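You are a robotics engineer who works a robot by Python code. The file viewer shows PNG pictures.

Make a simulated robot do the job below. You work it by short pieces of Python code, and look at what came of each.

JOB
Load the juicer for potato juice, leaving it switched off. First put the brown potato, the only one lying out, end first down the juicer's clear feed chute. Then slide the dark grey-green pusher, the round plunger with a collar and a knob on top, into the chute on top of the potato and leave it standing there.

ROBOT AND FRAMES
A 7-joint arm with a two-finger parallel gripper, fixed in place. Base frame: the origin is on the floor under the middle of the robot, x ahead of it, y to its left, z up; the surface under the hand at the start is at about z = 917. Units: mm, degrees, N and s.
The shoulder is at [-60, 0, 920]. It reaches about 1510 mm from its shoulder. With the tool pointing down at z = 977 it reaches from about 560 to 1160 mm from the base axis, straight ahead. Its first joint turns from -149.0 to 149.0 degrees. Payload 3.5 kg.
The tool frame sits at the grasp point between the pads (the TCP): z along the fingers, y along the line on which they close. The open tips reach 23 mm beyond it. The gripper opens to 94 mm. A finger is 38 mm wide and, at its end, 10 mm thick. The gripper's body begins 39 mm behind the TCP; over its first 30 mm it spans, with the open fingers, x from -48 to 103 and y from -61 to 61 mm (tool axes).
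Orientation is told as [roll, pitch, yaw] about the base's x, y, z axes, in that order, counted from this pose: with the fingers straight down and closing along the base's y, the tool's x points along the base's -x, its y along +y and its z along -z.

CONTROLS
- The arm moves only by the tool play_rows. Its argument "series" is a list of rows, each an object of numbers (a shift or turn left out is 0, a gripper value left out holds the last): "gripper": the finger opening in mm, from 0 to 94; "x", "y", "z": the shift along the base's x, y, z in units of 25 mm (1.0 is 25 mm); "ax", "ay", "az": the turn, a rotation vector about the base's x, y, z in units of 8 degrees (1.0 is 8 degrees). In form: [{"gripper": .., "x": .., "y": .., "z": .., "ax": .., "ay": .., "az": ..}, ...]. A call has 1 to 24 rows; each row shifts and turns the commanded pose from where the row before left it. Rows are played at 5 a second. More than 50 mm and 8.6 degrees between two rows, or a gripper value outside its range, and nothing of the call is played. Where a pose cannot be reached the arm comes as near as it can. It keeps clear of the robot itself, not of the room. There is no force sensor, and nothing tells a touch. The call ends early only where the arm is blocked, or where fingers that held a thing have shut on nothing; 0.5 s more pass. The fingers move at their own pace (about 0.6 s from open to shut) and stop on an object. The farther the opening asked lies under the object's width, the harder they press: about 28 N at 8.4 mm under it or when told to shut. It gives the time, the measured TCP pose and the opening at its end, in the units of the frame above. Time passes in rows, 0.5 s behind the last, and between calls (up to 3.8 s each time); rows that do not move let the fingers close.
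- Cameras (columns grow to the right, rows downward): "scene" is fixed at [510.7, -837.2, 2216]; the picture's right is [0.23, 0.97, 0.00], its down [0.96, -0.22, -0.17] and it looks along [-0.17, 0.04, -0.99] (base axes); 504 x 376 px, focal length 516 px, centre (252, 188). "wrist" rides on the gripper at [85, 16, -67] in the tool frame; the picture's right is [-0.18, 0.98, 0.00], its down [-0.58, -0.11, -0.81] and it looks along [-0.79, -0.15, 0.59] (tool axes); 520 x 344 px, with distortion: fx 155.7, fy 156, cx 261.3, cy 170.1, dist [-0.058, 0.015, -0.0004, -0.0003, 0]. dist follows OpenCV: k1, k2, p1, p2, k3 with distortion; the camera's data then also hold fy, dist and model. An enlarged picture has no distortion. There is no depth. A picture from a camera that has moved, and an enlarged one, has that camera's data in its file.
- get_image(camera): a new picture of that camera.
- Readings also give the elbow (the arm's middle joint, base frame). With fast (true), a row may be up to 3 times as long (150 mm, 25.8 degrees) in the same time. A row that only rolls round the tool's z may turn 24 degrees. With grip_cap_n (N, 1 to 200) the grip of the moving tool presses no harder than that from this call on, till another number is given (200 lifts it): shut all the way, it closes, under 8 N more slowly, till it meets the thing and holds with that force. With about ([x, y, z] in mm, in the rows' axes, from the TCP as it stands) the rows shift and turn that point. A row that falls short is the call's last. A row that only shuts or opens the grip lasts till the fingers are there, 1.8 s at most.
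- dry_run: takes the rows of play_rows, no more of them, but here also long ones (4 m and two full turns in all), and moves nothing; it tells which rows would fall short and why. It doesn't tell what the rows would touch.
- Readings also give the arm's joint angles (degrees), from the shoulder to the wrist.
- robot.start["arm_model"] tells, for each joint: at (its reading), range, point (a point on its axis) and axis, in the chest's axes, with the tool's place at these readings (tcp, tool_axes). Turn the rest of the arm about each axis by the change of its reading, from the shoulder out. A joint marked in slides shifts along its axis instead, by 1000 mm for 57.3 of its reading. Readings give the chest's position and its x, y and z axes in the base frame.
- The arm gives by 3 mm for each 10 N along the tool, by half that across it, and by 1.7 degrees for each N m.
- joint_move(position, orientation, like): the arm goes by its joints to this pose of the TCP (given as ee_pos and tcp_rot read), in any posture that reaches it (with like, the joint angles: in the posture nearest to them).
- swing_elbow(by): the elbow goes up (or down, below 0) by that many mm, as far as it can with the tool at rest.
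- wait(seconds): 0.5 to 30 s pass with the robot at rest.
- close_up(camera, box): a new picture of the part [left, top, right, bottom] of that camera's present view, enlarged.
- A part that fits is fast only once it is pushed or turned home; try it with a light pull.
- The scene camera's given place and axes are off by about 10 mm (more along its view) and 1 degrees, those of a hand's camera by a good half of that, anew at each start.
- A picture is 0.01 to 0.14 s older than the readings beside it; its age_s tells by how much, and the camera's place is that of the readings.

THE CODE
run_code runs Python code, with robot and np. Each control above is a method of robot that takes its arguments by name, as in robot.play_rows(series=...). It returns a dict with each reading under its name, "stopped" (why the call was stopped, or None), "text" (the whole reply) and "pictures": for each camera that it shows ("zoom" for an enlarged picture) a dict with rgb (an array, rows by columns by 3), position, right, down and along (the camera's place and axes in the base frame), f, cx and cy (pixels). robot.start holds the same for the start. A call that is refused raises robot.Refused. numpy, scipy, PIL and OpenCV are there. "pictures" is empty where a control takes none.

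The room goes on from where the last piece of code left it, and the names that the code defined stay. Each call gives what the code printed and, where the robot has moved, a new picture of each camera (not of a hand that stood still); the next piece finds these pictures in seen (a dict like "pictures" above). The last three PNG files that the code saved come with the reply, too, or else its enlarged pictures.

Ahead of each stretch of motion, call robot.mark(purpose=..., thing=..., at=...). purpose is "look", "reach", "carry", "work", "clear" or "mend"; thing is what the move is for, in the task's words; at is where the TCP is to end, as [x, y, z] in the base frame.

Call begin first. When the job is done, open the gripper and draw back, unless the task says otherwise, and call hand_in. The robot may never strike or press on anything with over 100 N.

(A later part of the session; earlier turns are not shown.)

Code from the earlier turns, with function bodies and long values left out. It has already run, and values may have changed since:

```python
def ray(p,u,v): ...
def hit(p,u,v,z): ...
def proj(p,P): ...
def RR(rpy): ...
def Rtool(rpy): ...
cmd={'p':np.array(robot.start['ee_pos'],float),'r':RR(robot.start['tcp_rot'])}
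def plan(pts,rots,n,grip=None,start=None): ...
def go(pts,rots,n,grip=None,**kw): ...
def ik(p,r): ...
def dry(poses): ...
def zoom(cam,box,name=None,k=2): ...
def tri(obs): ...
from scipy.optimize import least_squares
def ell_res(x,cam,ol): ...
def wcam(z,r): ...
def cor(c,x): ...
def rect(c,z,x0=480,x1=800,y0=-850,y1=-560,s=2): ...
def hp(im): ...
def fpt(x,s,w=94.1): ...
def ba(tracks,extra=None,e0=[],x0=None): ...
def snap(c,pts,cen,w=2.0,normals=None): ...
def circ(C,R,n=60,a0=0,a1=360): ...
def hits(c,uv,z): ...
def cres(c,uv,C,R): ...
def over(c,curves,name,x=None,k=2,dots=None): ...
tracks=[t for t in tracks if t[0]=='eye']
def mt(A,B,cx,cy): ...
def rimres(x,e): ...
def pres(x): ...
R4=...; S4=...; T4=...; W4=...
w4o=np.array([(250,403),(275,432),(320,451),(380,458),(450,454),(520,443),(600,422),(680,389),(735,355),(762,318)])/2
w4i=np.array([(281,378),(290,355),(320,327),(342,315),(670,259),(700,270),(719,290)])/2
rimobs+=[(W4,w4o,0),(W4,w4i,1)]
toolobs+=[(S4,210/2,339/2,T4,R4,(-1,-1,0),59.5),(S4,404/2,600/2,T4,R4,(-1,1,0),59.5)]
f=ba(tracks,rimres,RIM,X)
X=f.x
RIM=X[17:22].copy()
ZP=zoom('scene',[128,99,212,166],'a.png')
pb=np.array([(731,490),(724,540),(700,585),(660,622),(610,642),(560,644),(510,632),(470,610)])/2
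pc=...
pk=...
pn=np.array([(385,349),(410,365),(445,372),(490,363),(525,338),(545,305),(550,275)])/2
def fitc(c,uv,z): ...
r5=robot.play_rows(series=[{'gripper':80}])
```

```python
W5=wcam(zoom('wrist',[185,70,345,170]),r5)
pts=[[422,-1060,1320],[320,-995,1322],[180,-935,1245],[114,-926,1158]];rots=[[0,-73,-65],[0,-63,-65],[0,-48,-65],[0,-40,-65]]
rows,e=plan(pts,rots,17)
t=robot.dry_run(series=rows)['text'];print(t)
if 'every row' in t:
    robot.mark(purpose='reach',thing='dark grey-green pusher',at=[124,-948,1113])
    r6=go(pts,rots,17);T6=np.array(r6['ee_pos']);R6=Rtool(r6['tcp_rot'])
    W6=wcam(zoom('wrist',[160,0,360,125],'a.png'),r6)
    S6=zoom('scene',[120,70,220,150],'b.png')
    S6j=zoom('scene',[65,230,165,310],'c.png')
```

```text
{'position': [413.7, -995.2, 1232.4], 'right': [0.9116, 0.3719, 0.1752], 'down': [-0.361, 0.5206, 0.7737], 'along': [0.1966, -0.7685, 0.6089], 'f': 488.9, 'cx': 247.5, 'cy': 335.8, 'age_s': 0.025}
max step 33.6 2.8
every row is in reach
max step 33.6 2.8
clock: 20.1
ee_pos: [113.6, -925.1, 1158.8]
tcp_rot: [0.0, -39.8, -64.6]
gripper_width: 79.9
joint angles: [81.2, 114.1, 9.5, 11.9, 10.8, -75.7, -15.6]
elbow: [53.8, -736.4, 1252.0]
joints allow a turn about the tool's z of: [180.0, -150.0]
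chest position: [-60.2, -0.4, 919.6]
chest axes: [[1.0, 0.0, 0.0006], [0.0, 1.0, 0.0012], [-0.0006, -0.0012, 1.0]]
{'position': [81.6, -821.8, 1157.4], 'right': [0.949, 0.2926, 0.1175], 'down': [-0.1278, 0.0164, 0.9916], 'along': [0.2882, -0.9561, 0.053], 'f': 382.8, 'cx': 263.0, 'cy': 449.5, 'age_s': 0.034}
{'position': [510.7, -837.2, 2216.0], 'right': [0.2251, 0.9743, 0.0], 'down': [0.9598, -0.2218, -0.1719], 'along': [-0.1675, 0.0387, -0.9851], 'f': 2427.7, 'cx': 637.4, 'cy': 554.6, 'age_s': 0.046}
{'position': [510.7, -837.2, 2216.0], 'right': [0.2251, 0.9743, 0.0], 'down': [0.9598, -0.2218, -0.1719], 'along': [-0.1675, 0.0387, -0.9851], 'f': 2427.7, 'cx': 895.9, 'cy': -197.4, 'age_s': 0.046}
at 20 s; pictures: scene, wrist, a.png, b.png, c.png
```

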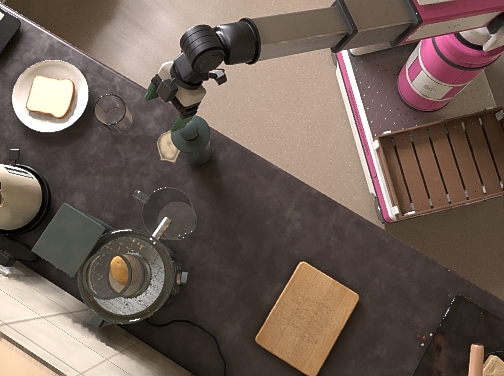

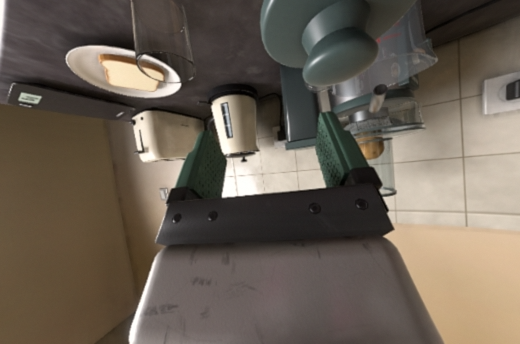

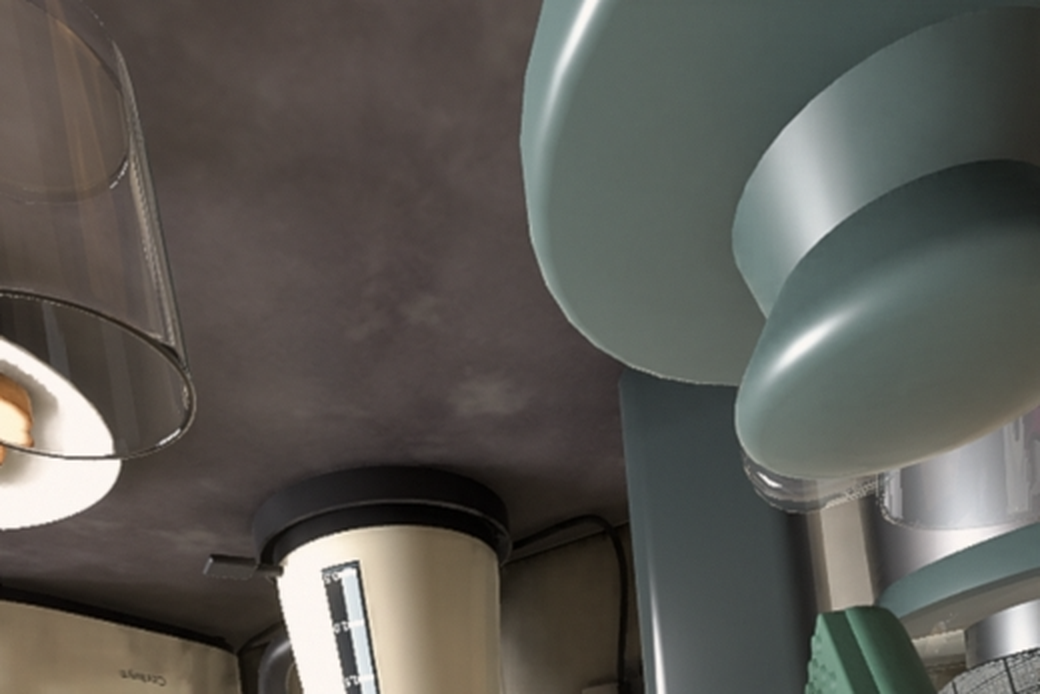

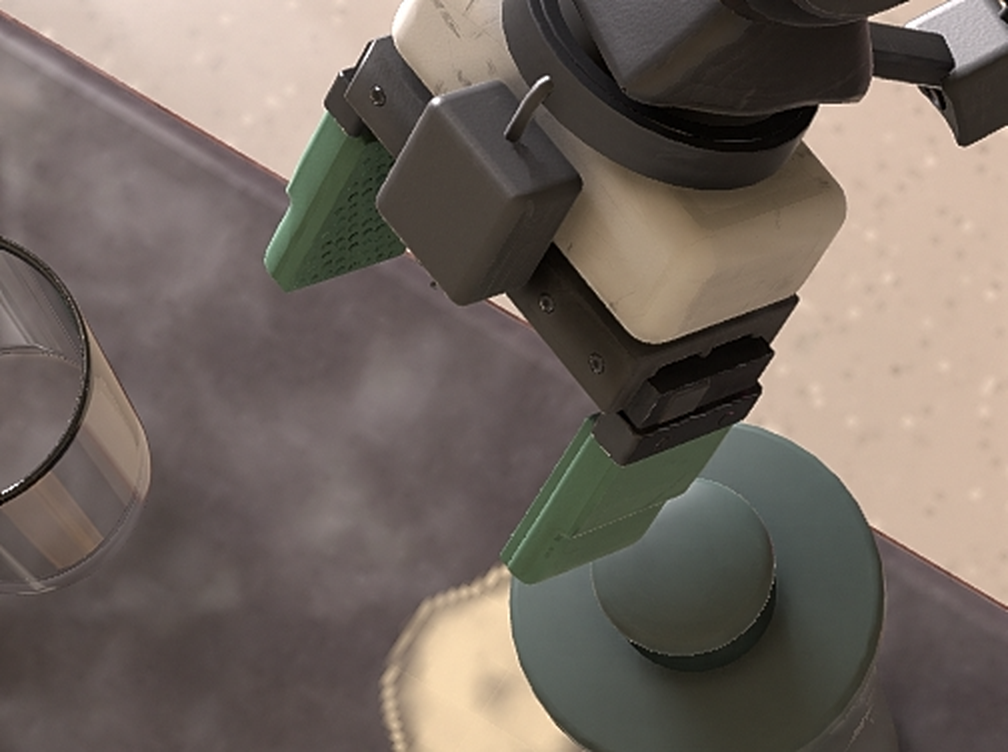

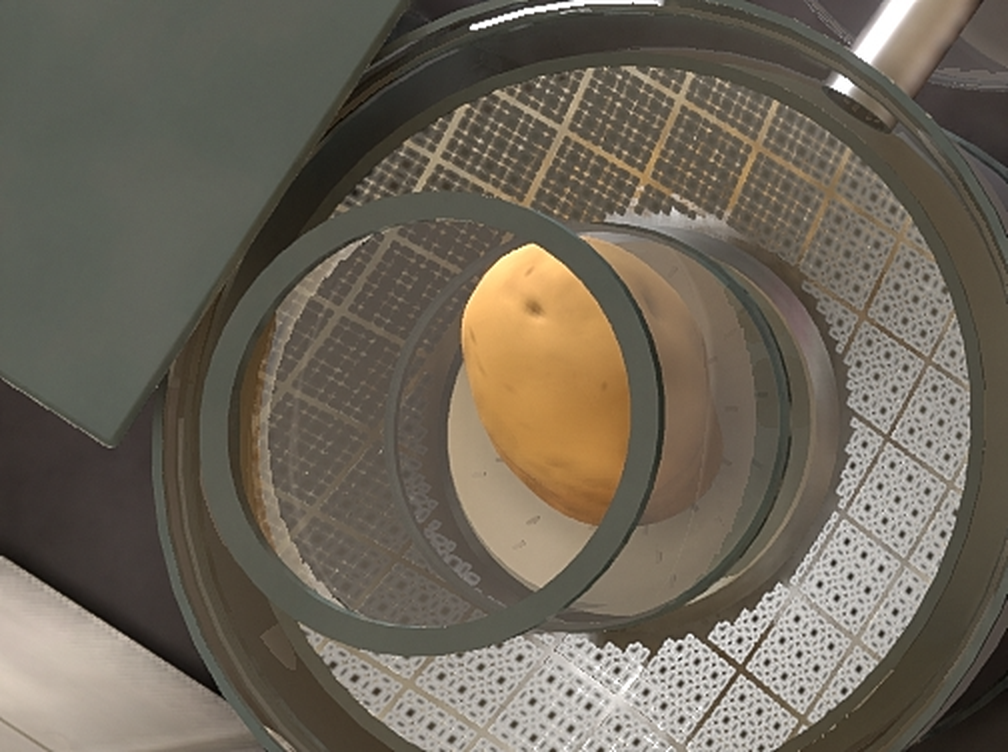

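```python
W6=wcam(zoom('wrist',[245,0,425,115],'a.png'),r6)
S6p=zoom('scene',[152,108,236,175],'b.png')
W6j=wcam(zoom('wrist',[325,105,445,205],'c.png'),r6)
print(hit(cor(S6,X),684/2,567/2,1102))
```

```text
{'position': [81.6, -821.8, 1157.4], 'right': [0.949, 0.2926, 0.1175], 'down': [-0.1278, 0.0164, 0.9916], 'along': [0.2882, -0.9561, 0.053], 'f': 425.1, 'cx': 46.4, 'cy': 493.6, 'age_s': 0.034}
{'position': [510.7, -837.2, 2216.0], 'right': [0.2251, 0.9743, 0.0], 'down': [0.9598, -0.2218, -0.1719], 'along': [-0.1675, 0.0387, -0.9851], 'f': 2898.7, 'cx': 577.5, 'cy': 449.0, 'age_s': 0.046}
{'position': [81.6, -821.8, 1157.4], 'right': [0.949, 0.2926, 0.1175], 'down': [-0.1278, 0.0164, 0.9916], 'along': [0.2882, -0.9561, 0.053], 'f': 511.0, 'cx': -165.1, 'cy': 225.2, 'age_s': 0.034}
[ 158.2 -897.1 1102. ]
at 20 s; pictures: a.png, b.png, c.png
```

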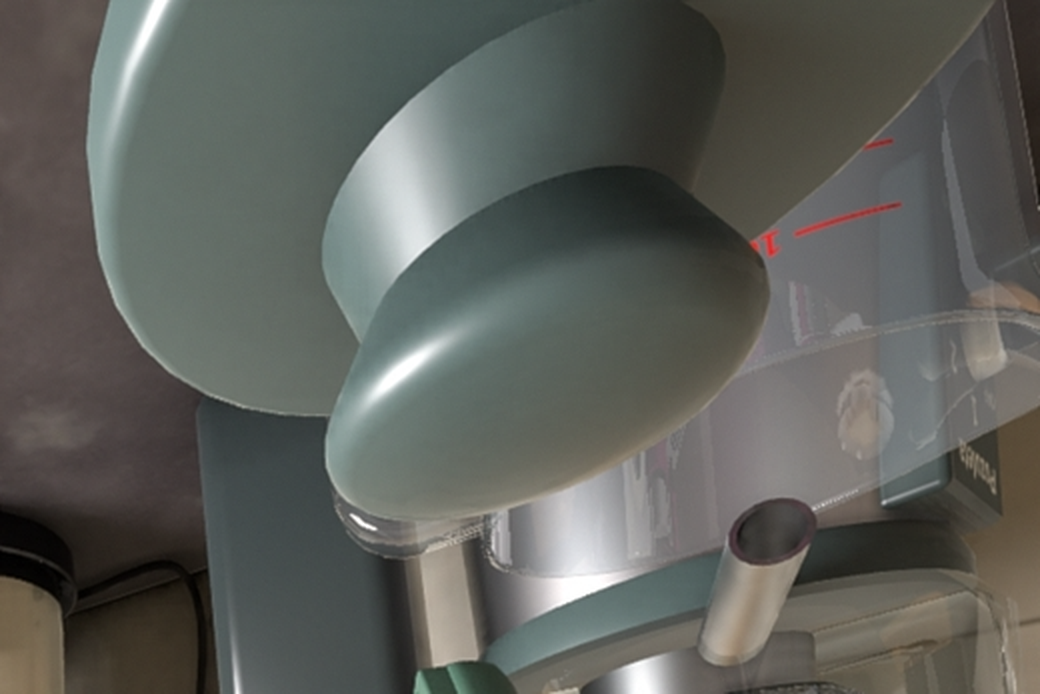

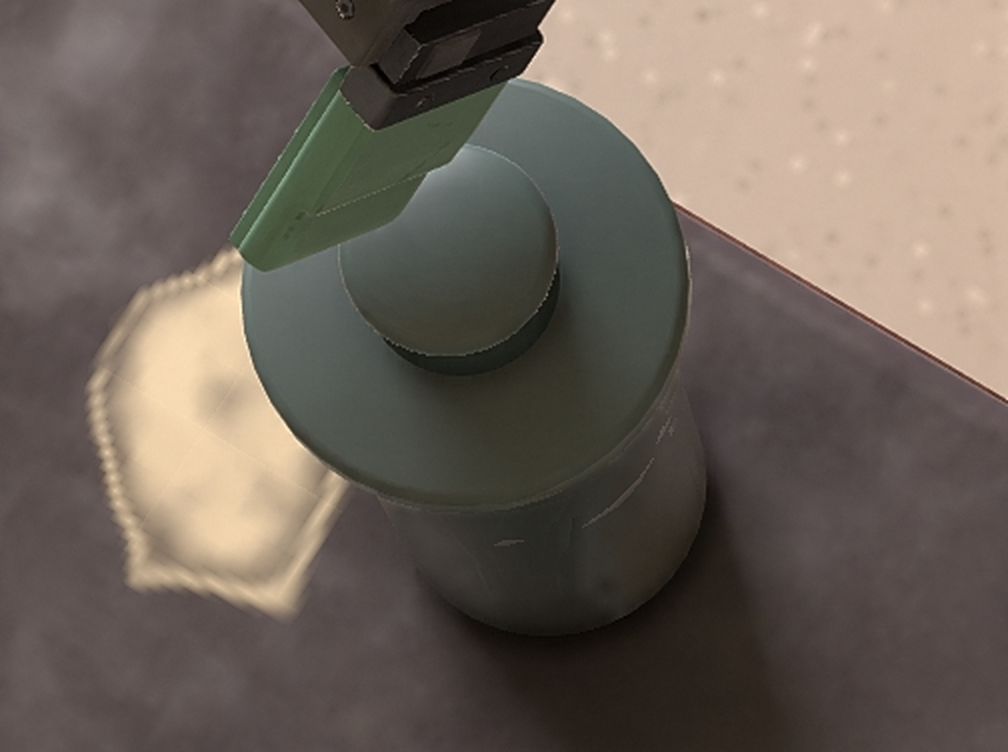

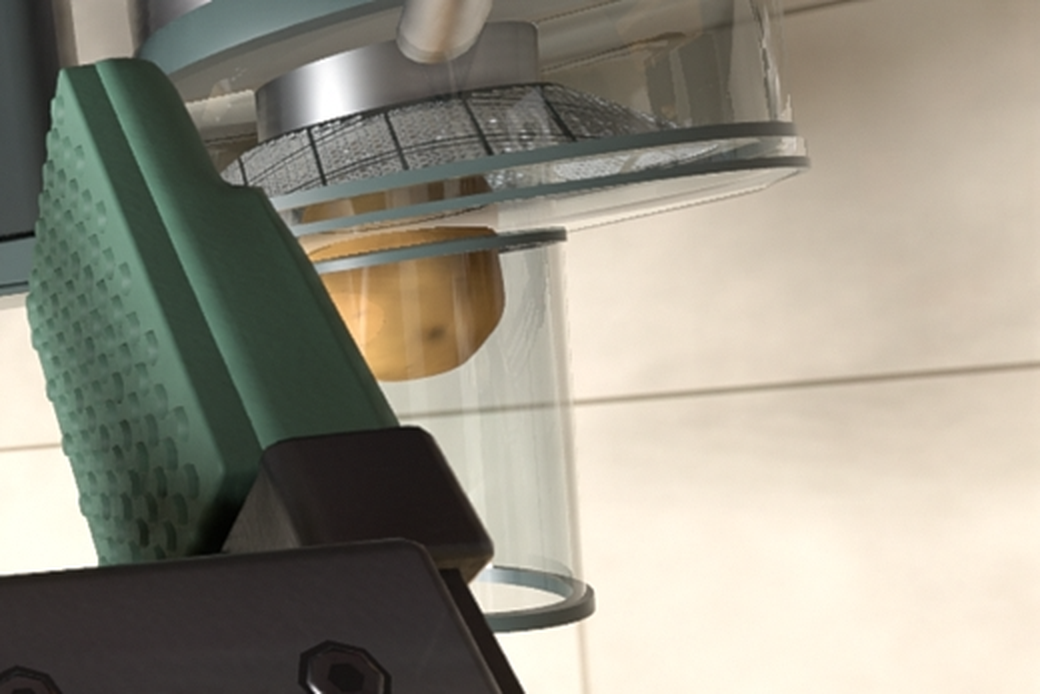

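```python
toolobs+=[(S6,289/2,293/2,T6,R6,(-1,-1,0),79.9),(S6,500/2,556/2,T6,R6,(-1,1,0),79.9)]
w6o=np.array([(594,605),(585,617),(560,625),(530,630),(500,632)])/2
rimobs.append((W6j,w6o,0))
qn_w=np.array([(322,255),(335,200),(370,147),(420,92),(480,42),(540,11),(700,12),(722,45)])/2
qc_w=np.array([(100,255),(117,310),(165,368),(215,398),(270,413),(320,416),(790,213),(860,150),(930,80),(985,12)])/2
qk_w=np.array([(326,460),(338,495),(370,515),(420,521),(490,511),(560,488),(630,458),(700,410),(750,350),(769,290)])/2
qn_s=np.array([(392,347),(420,368),(460,377),(505,367),(540,338),(558,298)])/2
qk_s=np.array([(475,146),(520,166),(548,202),(558,248),(546,296),(505,340),(447,356),(395,342),(355,305),(340,255)])/2
qc_s=np.array([(520,79),(580,104),(640,155),(677,215),(690,280),(242,290),(252,360)])/2
qb_s=np.array([(706,480),(698,530),(670,582),(620,620),(560,635),(500,628),(455,605)])/2
def pures(x,e):
    w,s=cor(W6,x),cor(S6p,x);C=lambda z:np.r_[e[0],e[1],z]
    return np.concatenate([cres(w,qn_w,C(e[2]),e[3])/1.5,cres(s,qn_s,C(e[2]),e[3])/1.5,cres(w,qc_w,C(e[4]),e[5])/4,cres(s,qc_s,C(e[4]),e[5])/2,
        cres(w,qk_w,C(e[6]+e[10]),e[7]-e[11])/4,cres(s,qk_s,C(e[6]),e[7])/1.5,cres(s,qb_s,C(e[8]),e[9])/1.5])
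f=ba(tracks,lambda x,e:np.r_[rimres(x,e[:5]),pures(x,e[5:])],np.r_[RIM,158,-897,1085,20,1080,46,1105,22,908,36.3,2,.5],X);X=f.x;RIM=X[17:22].copy();PU=X[22:34].copy()
print(RIM,PU);print(pures(X,PU))
cv=[circ([*PU[:2],PU[2]],PU[3]),circ([*PU[:2],PU[4]],PU[5]),circ([*PU[:2],PU[6]],PU[7]),circ([*PU[:2],PU[8]],PU[9])]
over(W6,cv,'a.png');over(S6p,cv,'b.png');over(W6j,[circ(RIM[:3],RIM[3]),circ([*RIM[:2],1143],42)],'c.png')
o,d=ray(cor(W6j,X),400/2,381/2);print('potato top',o+d*((RIM[:2]-o[:2])@d[:2])/(d[:2]@d[:2]))
print('knob underside',[fitc(W6,np.array([(400,277),(450,231),(520,190),(580,170),(635,166)])/2,z) for z in (1090,1095,1100)])
n=robot.close_up(camera='scene',box=[152,108,236,175]);print(n.get('clock'),np.abs(n['pictures']['zoom']['rgb'].astype(int)-S6p['rgb']).mean())
```

```text
wrist [2.67, -4.56, -5.38, -0.27, 0.0, -0.09] scene [-1.86, 5.09, 6.44, -0.27, -0.02, -0.6] fing [ 18.5   0.6  22.8 -28.5] board 924.3 cost 47.8
sd [0.3 0.2 0.6 0.1 0.1 0.1 1.6 1.6 1.2 0.1 0.1 0.1 0.3 0.2 0.5 0.5 0.8 0.3
 0.4 0.3 0.1 0.1 0.3 0.4 0.6 0.2 0.7 0.3 1.4 0.2 4.7 0.8 1.5 0.5]
[  441.  -1092.2  1267.4    44.7    39.1] [ 158.7 -897.7 1081.5   19.8 1077.9   45.6 1105.    21.9  909.    35.8
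    1.6   -0.1]
[ 0.6 -0.1 -1.2 -0.8  0.7  0.9 -0.4 -0.  -0.3  0.1  0.3  0.4  0.2  0.
  0.4  0.4  0.1  0.3  0.3  0.3  0.1 -0.1 -0.1 -0.4 -0.3 -0.7 -0.6  0.2
  0.6 -0.1  0.2  0.2 -0.2  0.1  0.4  0.4  0.2  0.3 -0.1 -1.   0.2  0.1
  0.5  0.3  0.1  0.1  0.3  0.1 -0.5 -0.5 -0.5 -0.2 -0.4  0.2  0.1 -0.2
  0.1  0.4]
potato top [  438.6 -1095.4  1186.2]
knob underside [array([ 162.4, -900.9,   16.4]), array([ 156.2, -895. ,   15.3]), array([ 149.9, -889.2,   14.1])]
None 0.8509477372509288
at 20 s; pictures: a.png, b.png, c.png
```

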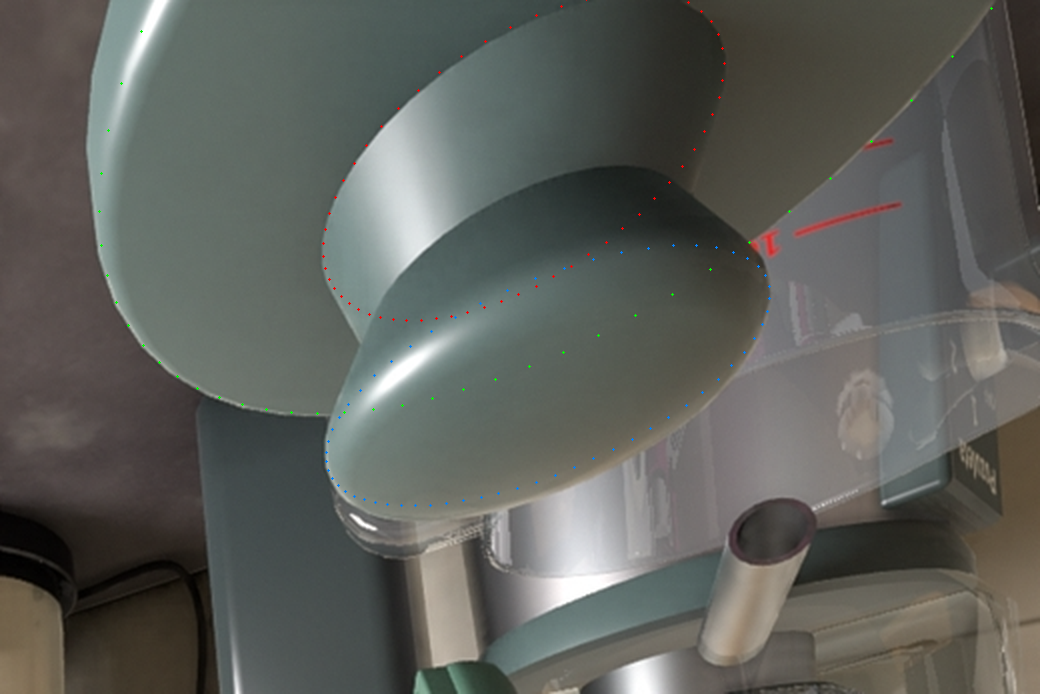

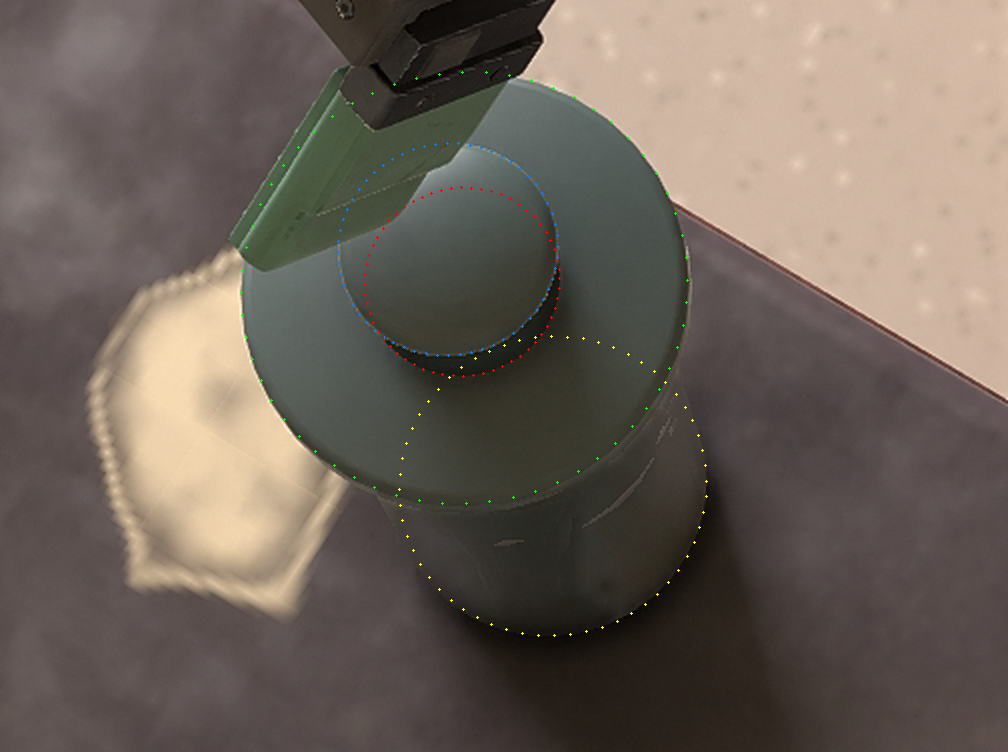

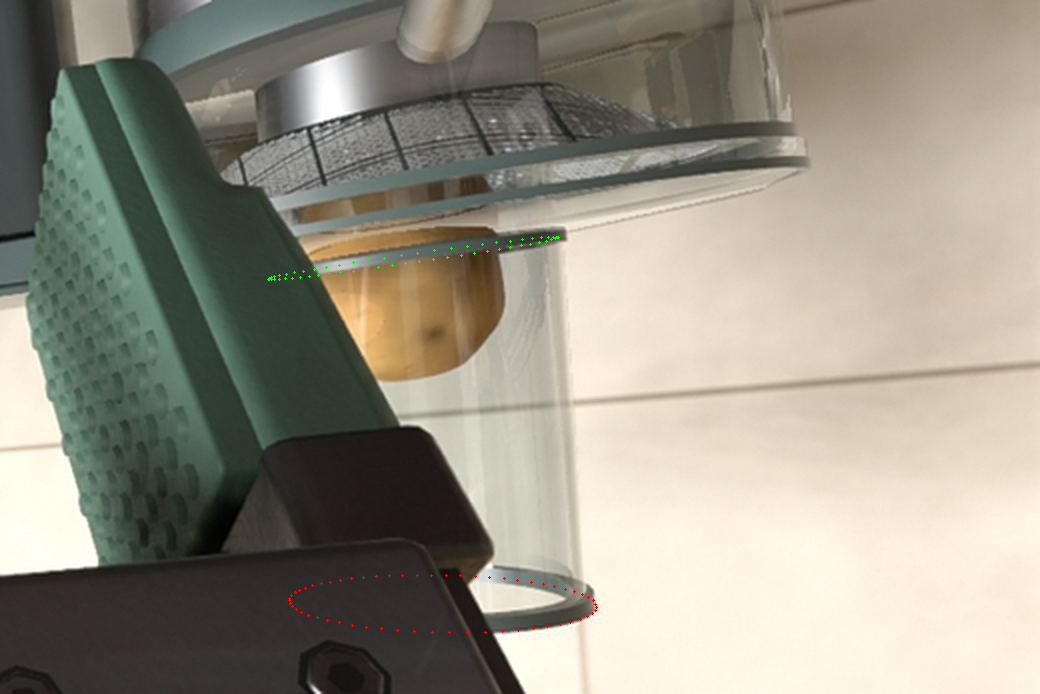

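```python
pts=[[145,-905,1156],[158.5,-897.7,1140],[158.8,-897.9,1113.5]];rots=[[0,-40,-58],[0,-40,-55],[0,-40,-55]]
rows,e=plan(pts,rots,9)
t=robot.dry_run(series=rows)['text'];print(t)
if 'every row' in t:
    robot.mark(purpose='reach',thing='dark grey-green pusher',at=[158.7,-897.7,1114])
    r7=go(pts,rots,9);T7=np.array(r7['ee_pos']);R7=Rtool(r7['tcp_rot'])
    W7=wcam(zoom('wrist',[120,0,410,200]),r7)
    S7=zoom('scene',[152,108,236,175])
    over(W7,cv,'a.png');over(S7,cv,'b.png')
```

```text
max step 12.6 2.1
every row is in reach
max step 12.6 2.1
clock: 22.1
ee_pos: [159.9, -899.4, 1115.8]
tcp_rot: [0.1, -39.6, -54.9]
gripper_width: 79.9
joint angles: [79.0, 111.8, 8.7, 11.1, 15.6, -75.2, -23.0]
elbow: [79.4, -716.3, 1211.8]
joints allow a turn about the tool's z of: [190.0, -150.0]
chest position: [-60.2, -0.4, 919.6]
chest axes: [[1.0, 0.0, 0.0006], [0.0, 1.0, 0.0012], [-0.0006, -0.0012, 1.0]]
{'position': [111.3, -801.1, 1112.9], 'right': [0.8852, 0.4497, 0.1186], 'down': [-0.1287, -0.0082, 0.9917], 'along': [0.4469, -0.8931, 0.0506], 'f': 256.5, 'cx': 253.3, 'cy': 295.0, 'age_s': 0.018}
{'position': [510.7, -837.2, 2216.0], 'right': [0.2251, 0.9743, 0.0], 'down': [0.9598, -0.2218, -0.1719], 'along': [-0.1675, 0.0387, -0.9851], 'f': 2898.7, 'cx': 577.5, 'cy': 449.0, 'age_s': 0.03}
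at 22 s; pictures: scene, wrist, a.png, b.png
```

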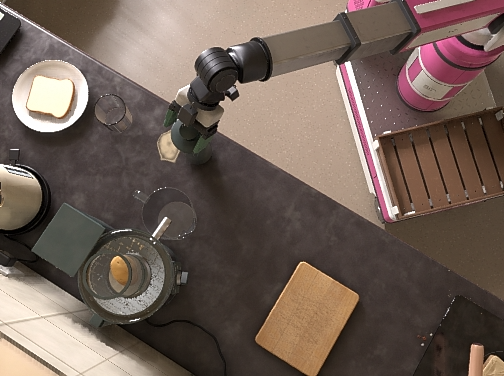

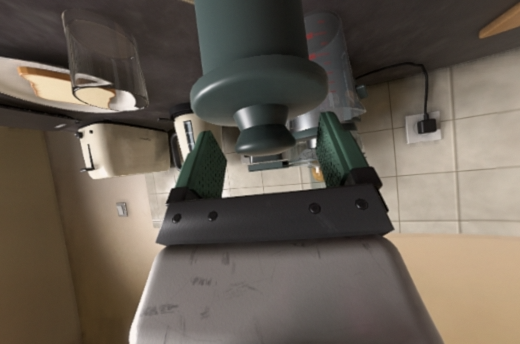

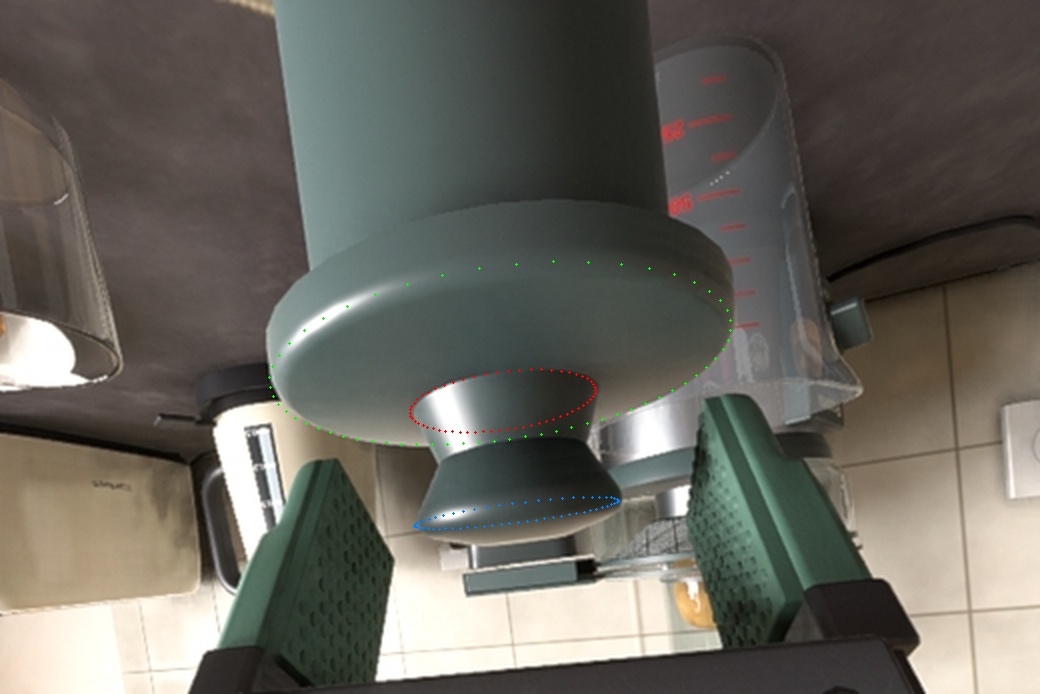

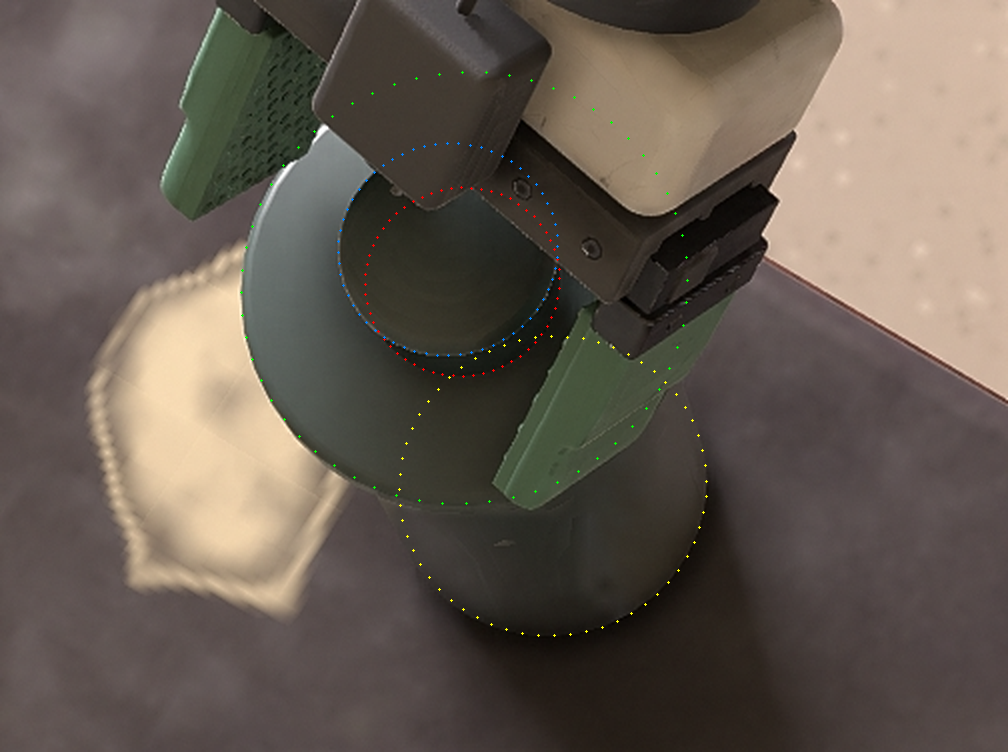

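```python
r8=robot.play_rows(series=[{'gripper':0}]);print(r8['text']);T8=np.array(r8['ee_pos']);R8=Rtool(r8['tcp_rot'])
W8=wcam(zoom('wrist',[165,0,365,170],'a.png'),r8)
S8=zoom('scene',[152,108,236,175])
over(S8,cv,'b.png')
```

```text
clock: 23.2
ee_pos: [159.8, -899.4, 1116.1]
tcp_rot: [-0.1, -39.8, -55.0]
gripper_width: 42.3
joint angles: [79.0, 111.8, 8.7, 11.1, 15.5, -75.0, -23.1]
elbow: [79.4, -716.3, 1211.8]
joints allow a turn about the tool's z of: [190.0, -150.0]
chest position: [-60.2, -0.4, 919.6]
chest axes: [[1.0, 0.0, 0.0006], [0.0, 1.0, 0.0012], [-0.0006, -0.0012, 1.0]]
{'position': [110.1, -800.8, 1112.1], 'right': [0.8865, 0.4477, 0.1171], 'down': [-0.1281, -0.0058, 0.9918], 'along': [0.4447, -0.8942, 0.0522], 'f': 300.8, 'cx': 252.1, 'cy': 346.7, 'age_s': 0.018}
{'position': [510.7, -837.2, 2216.0], 'right': [0.2251, 0.9743, 0.0], 'down': [0.9598, -0.2218, -0.1719], 'along': [-0.1675, 0.0387, -0.9851], 'f': 2898.7, 'cx': 577.5, 'cy': 449.0, 'age_s': 0.03}
at 23 s; pictures: scene, wrist, a.png, b.png
```

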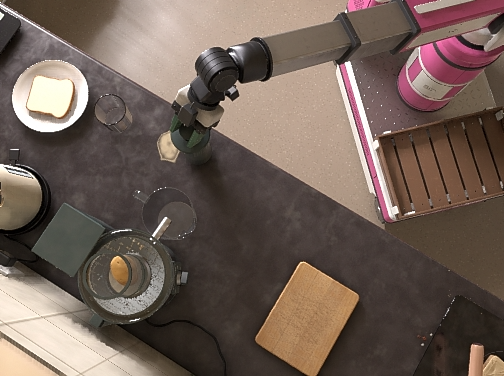

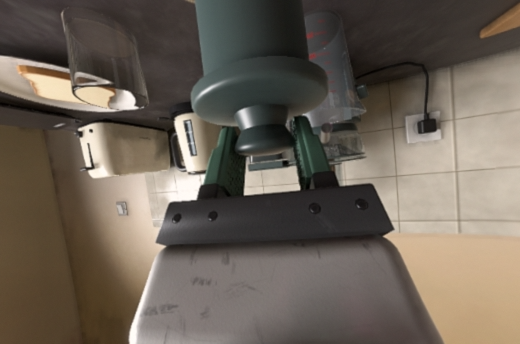

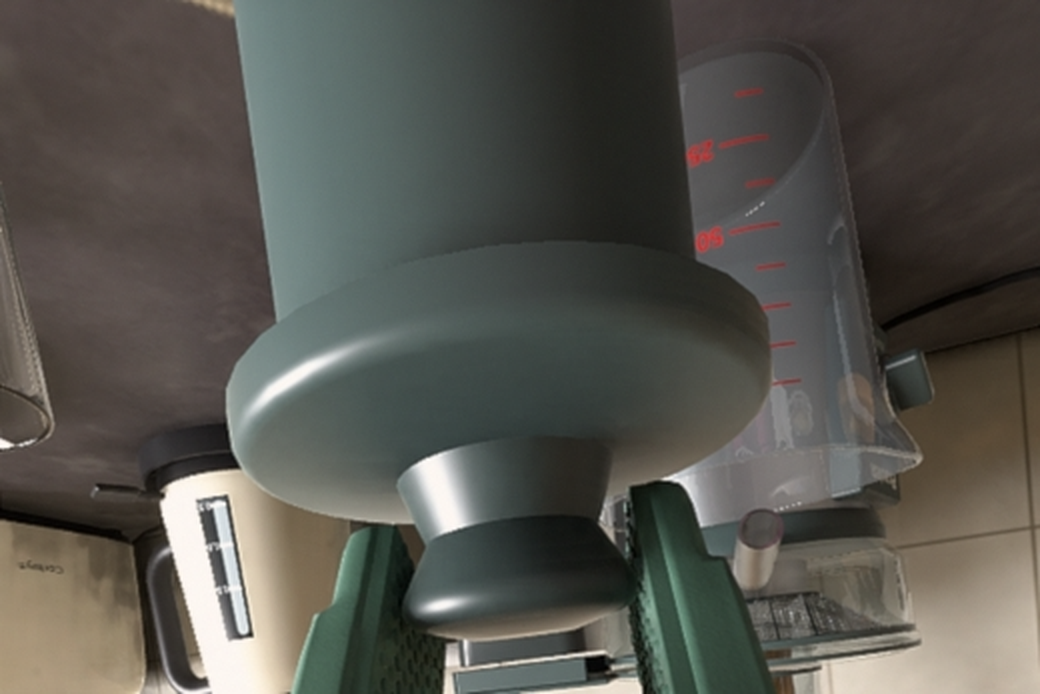

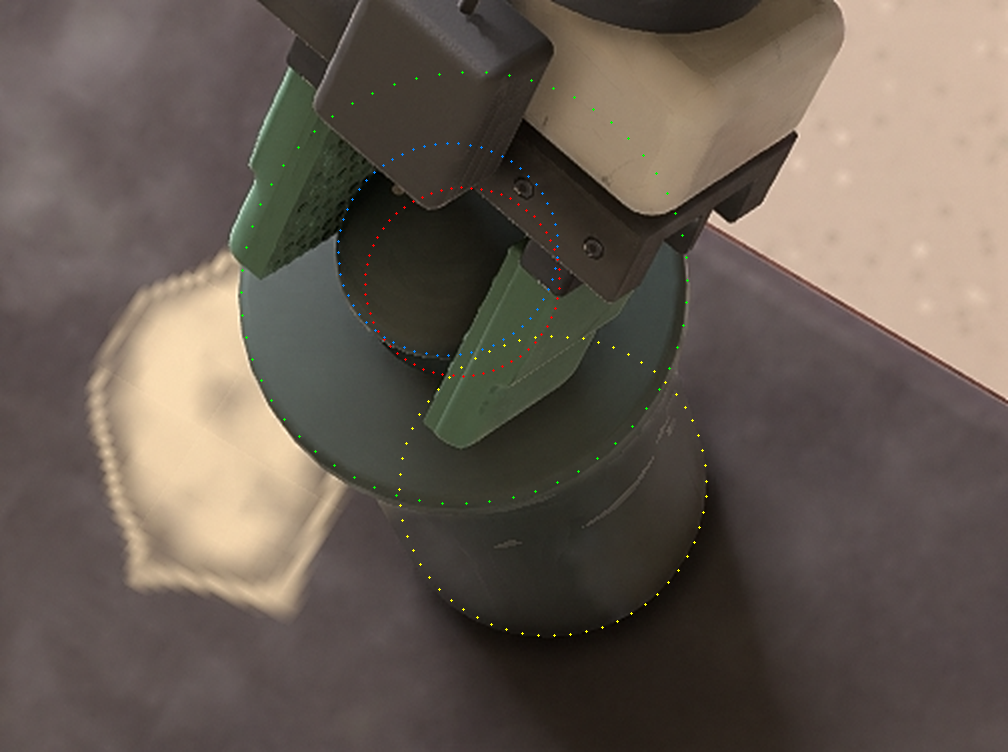

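```python
pts=[[160,-899,1190],[235,-950,1410],[355,-1032,1499],[441.5,-1092.2,1488]];rots=[[0,-40,-55],[0,-40,-47],[0,-40,-39],[0,-40,-35]]
rows,e=plan(pts,rots,24)
t=robot.dry_run(series=rows)['text'];print(t)
if 'every row' in t:
    robot.mark(purpose='carry',thing='dark grey-green pusher',at=[442,-1093,1393])
    r9=go(pts,rots,24);T9=np.array(r9['ee_pos']);R9=Rtool(r9['tcp_rot'])
    W9=wcam(zoom('wrist',[165,0,365,170],'a.png'),r9)
    S9=zoom('scene',[70,245,154,312],'b.png')
    S9b=zoom('scene',[25,240,150,335],'c.png')
```

```text
max step 33.1 1.4
every row is in reach
max step 33.1 1.4
clock: 28.4
ee_pos: [442.8, -1092.9, 1488.4]
tcp_rot: [-0.3, -40.0, -34.8]
gripper_width: 42.3
joint angles: [68.1, 122.4, 21.1, 23.1, 20.4, -87.4, -27.7]
elbow: [323.6, -949.1, 1571.4]
joints allow a turn about the tool's z of: [200.0, -140.0]
chest position: [-59.9, -2.2, 918.6]
chest axes: [[1.0, 0.0, 0.0004], [0.0, 1.0, 0.0016], [-0.0004, -0.0016, 1.0]]
{'position': [364.2, -1017.7, 1485.3], 'right': [0.6787, 0.7255, 0.1142], 'down': [-0.1195, -0.0445, 0.9918], 'along': [0.7247, -0.6868, 0.0565], 'f': 300.8, 'cx': 252.1, 'cy': 346.7, 'age_s': 0.033}
{'position': [510.7, -837.2, 2216.0], 'right': [0.2251, 0.9743, 0.0], 'down': [0.9598, -0.2218, -0.1719], 'along': [-0.1675, 0.0387, -0.9851], 'f': 2898.7, 'cx': 1037.7, 'cy': -319.9, 'age_s': 0.045}
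{'position': [510.7, -837.2, 2216.0], 'right': [0.2251, 0.9743, 0.0], 'down': [0.9598, -0.2218, -0.1719], 'along': [-0.1675, 0.0387, -0.9851], 'f': 2044.4, 'cx': 903.1, 'cy': -205.8, 'age_s': 0.045}
at 28 s; pictures: scene, wrist, a.png, b.png, c.png
```

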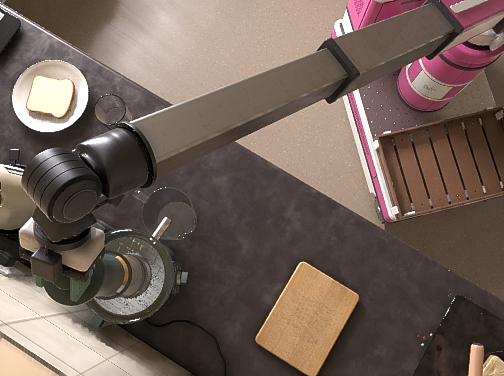

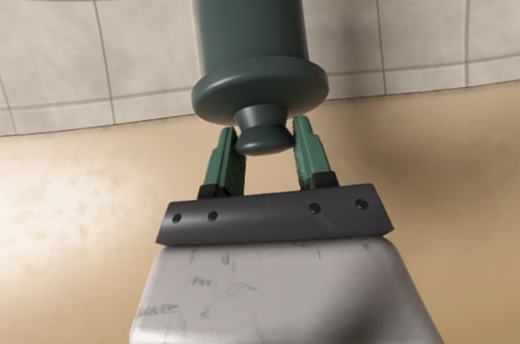

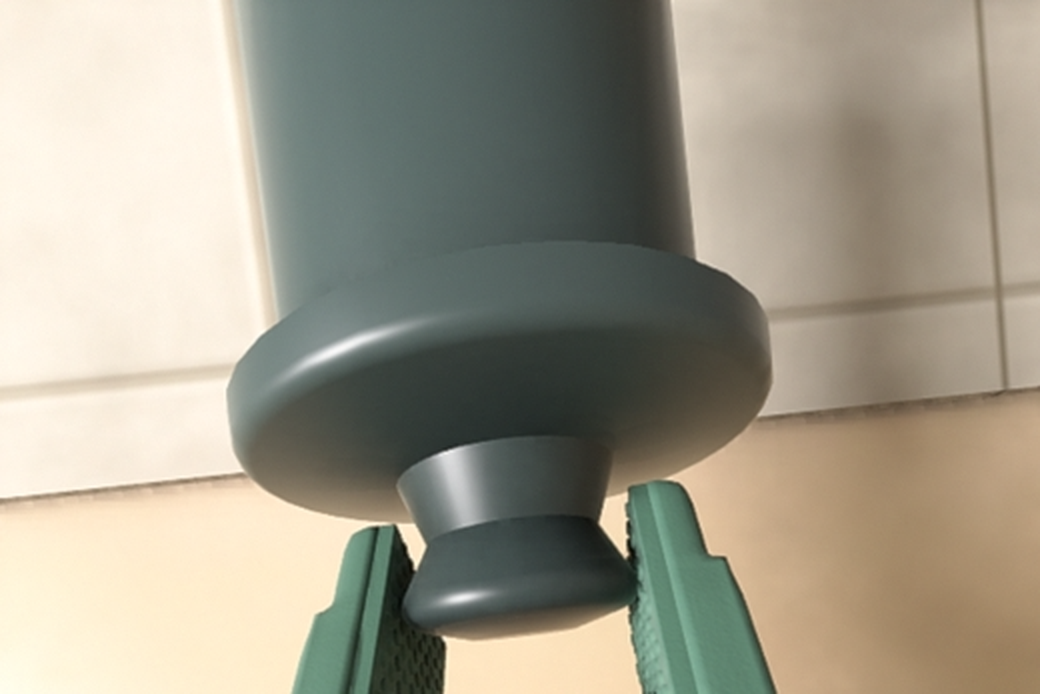

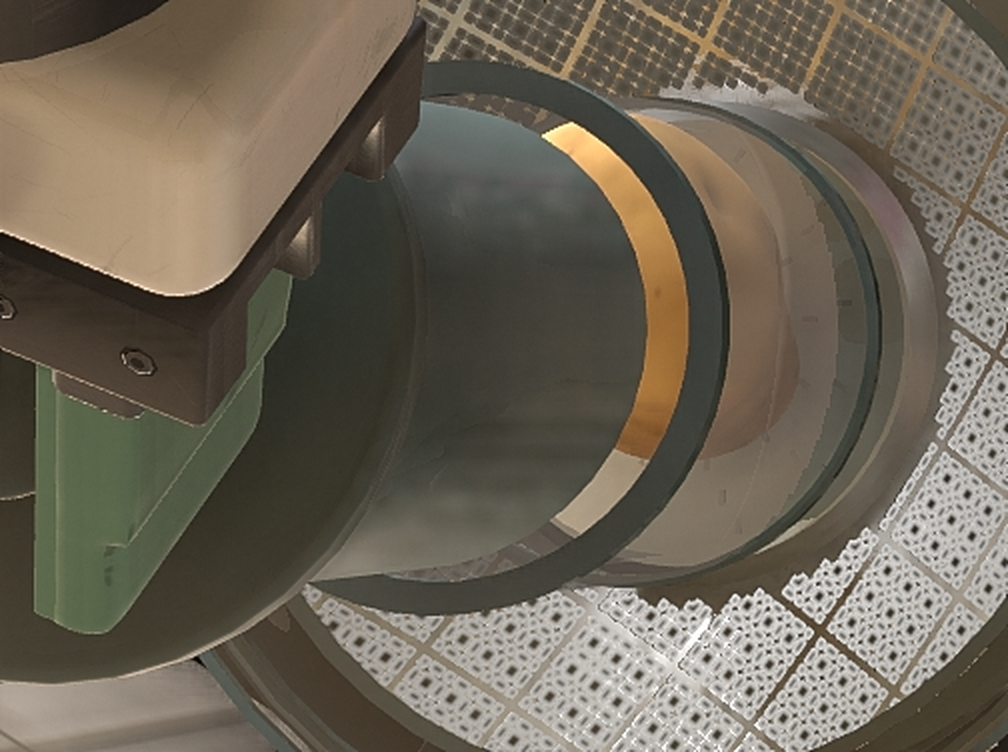

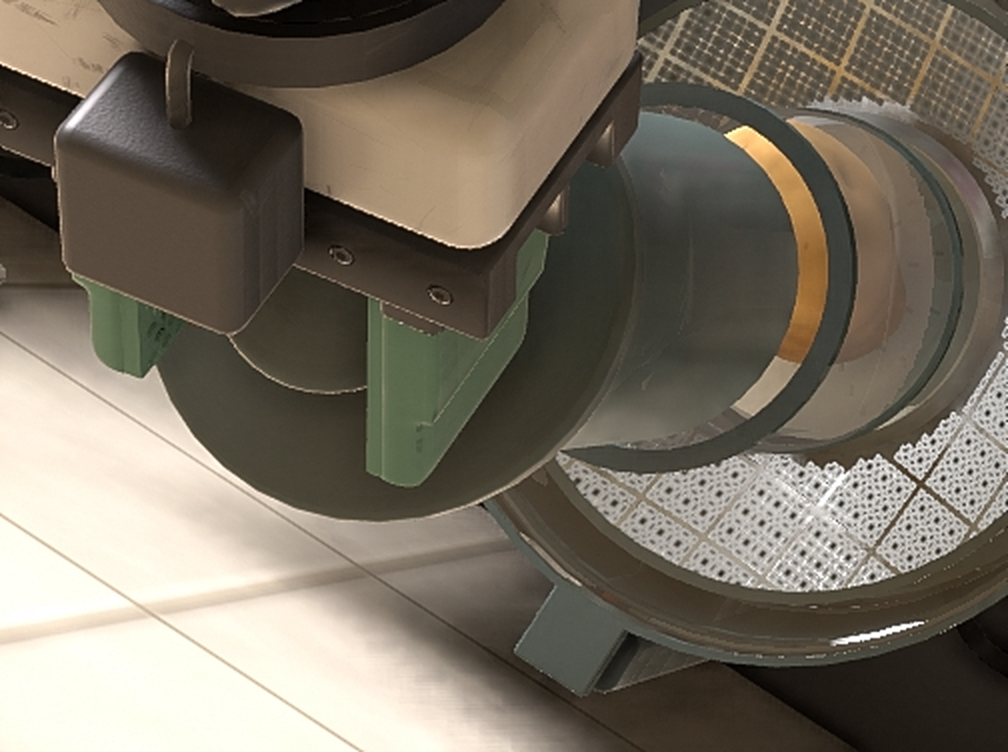

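```python
ft=np.array([(430,103),(480,112),(543,136),(580,166),(615,212),(638,265),(647,330),(638,395),(615,449),(585,490),(552,520),(505,549),(450,568)])/2
ft=snap(S9,ft,np.array([208,168]),1.2)
bot=T9+R9@(R8.T@(np.array([158.7,-897.8,PU[8]])-T8));top=T9+R9@(R8.T@(np.array([158.7,-898.2,1105])-T8))
print('predicted foot',bot,'knob',top,'rim',RIM)
for dz in (-4,0,4): print(dz,fitc(S9,ft,bot[2]+dz))
ri=snap(S9,proj(cor(S9,X),circ(RIM[:3],RIM[4],20,-20,170)),proj(cor(S9,X),RIM[:3])[0],2);print('rim now',fitc(S9,ri,RIM[2]))
print('knob',fitc(S9b,np.array([(230,337),(250,363),(280,384),(320,393),(365,389)])/2,top[2]))
print('collar',fitc(S9b,np.array([(160,375),(185,430),(240,484),(300,512),(370,521),(440,513)])/2,top[2]-27))
over(S9,[circ(RIM[:3],RIM[4]),circ([*RIM[:2],bot[2]],36.2)],'a.png')
```

```text
predicted foot [  441.5 -1092.6  1281.3] knob [  441.4 -1092.2  1477.3] rim [  441.  -1092.2  1267.4    44.7    39.1]
-4 [  440.6 -1094.7    37.1]
0 [  440.9 -1093.6    36.9]
4 [  441.2 -1092.5    36.7]
rim now [  441.2 -1092.5    39.2]
knob [  441.2 -1091.5    22. ]
collar [  442.8 -1092.9    44.1]
at 28 s; pictures: a.png
```

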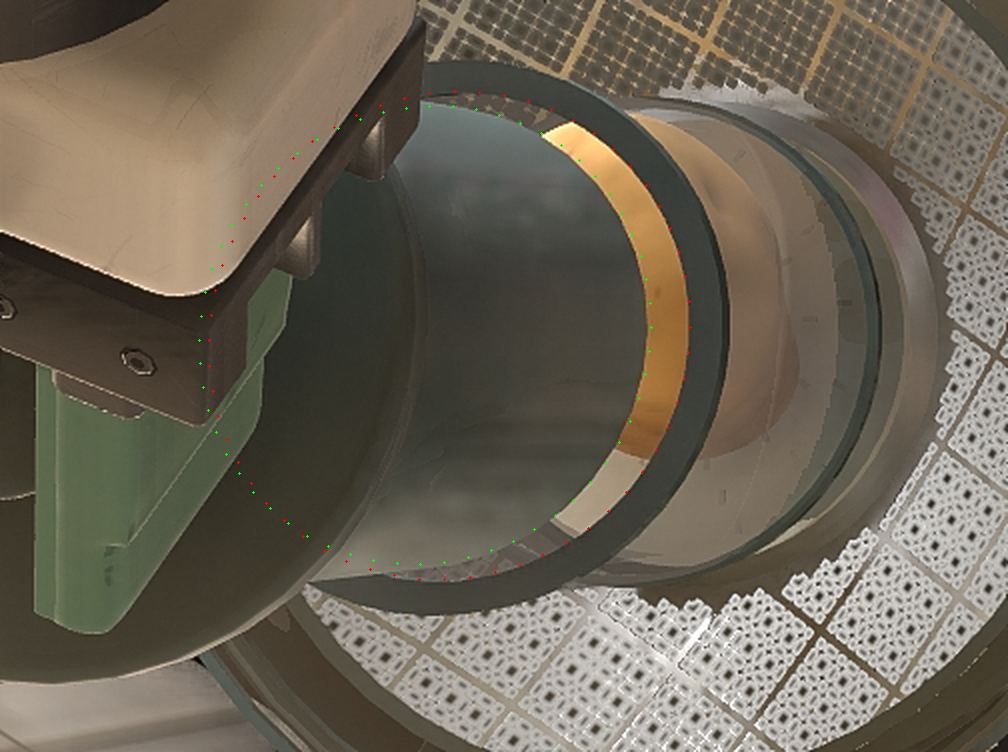

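```python
c=cor(W7,X);rs=[]
for q in [(279,30),(306,250),(650,20),(667,200)]:
    o,d=ray(c,q[0]/2,q[1]/2);rs.append(abs((PU[0]-o[0])*d[1]-(PU[1]-o[1])*d[0])/np.linalg.norm(d[:2]))
print('body radius',rs,np.mean(rs))
for z in (903,906,909): print(z,np.linalg.norm(hits(cor(S6p,X),qb_s,z)[:,:2]-PU[:2],axis=1).mean())
dz=[2,3,4,4,4,5,6,8,10,10,10,9,7,5,4,3,2]
rows=[dict(z=-d/25,y=(0.25/25 if i<3 else 0)) for i,d in enumerate(dz)]
print(sum(dz))
robot.mark(purpose='carry',thing='dark grey-green pusher',at=[442.5,-1092.5,1393])
r10=robot.play_rows(series=rows);cmd['p']=cmd['p']+[0,.75,-sum(dz)];print(r10['text']);T10=np.array(r10['ee_pos']);R10=Rtool(r10['tcp_rot'])
W10=wcam(zoom('wrist',[165,0,365,170],'a.png'),r10)
S10=zoom('scene',[70,245,154,312],'b.png')
```

```text
body radius [np.float64(35.32007897903986), np.float64(35.902060766790946), np.float64(37.22069047755044), np.float64(36.97470136225993)] 36.3543828964103
903 34.80787474287362
906 35.30319392486405
909 35.80665524862794
96
clock: 32.0
ee_pos: [441.3, -1091.6, 1392.8]
tcp_rot: [-0.3, -40.0, -34.8]
gripper_width: 42.3
joint angles: [68.1, 118.8, 19.7, 21.6, 20.5, -83.9, -29.0]
elbow: [317.4, -944.1, 1479.1]
joints allow a turn about the tool's z of: [200.0, -140.0]
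chest position: [-59.9, -2.2, 918.6]
chest axes: [[1.0, 0.0, 0.0004], [0.0, 1.0, 0.0016], [-0.0004, -0.0016, 1.0]]
{'position': [363.0, -1016.3, 1388.9], 'right': [0.6789, 0.725, 0.1152], 'down': [-0.1199, -0.0453, 0.9917], 'along': [0.7243, -0.6872, 0.0562], 'f': 300.8, 'cx': 252.1, 'cy': 346.7, 'age_s': 0.022}
{'position': [510.7, -837.2, 2216.0], 'right': [0.2251, 0.9743, 0.0], 'down': [0.9598, -0.2218, -0.1719], 'along': [-0.1675, 0.0387, -0.9851], 'f': 2898.7, 'cx': 1037.7, 'cy': -319.9, 'age_s': 0.033}
at 32 s; pictures: scene, wrist, a.png, b.png
```

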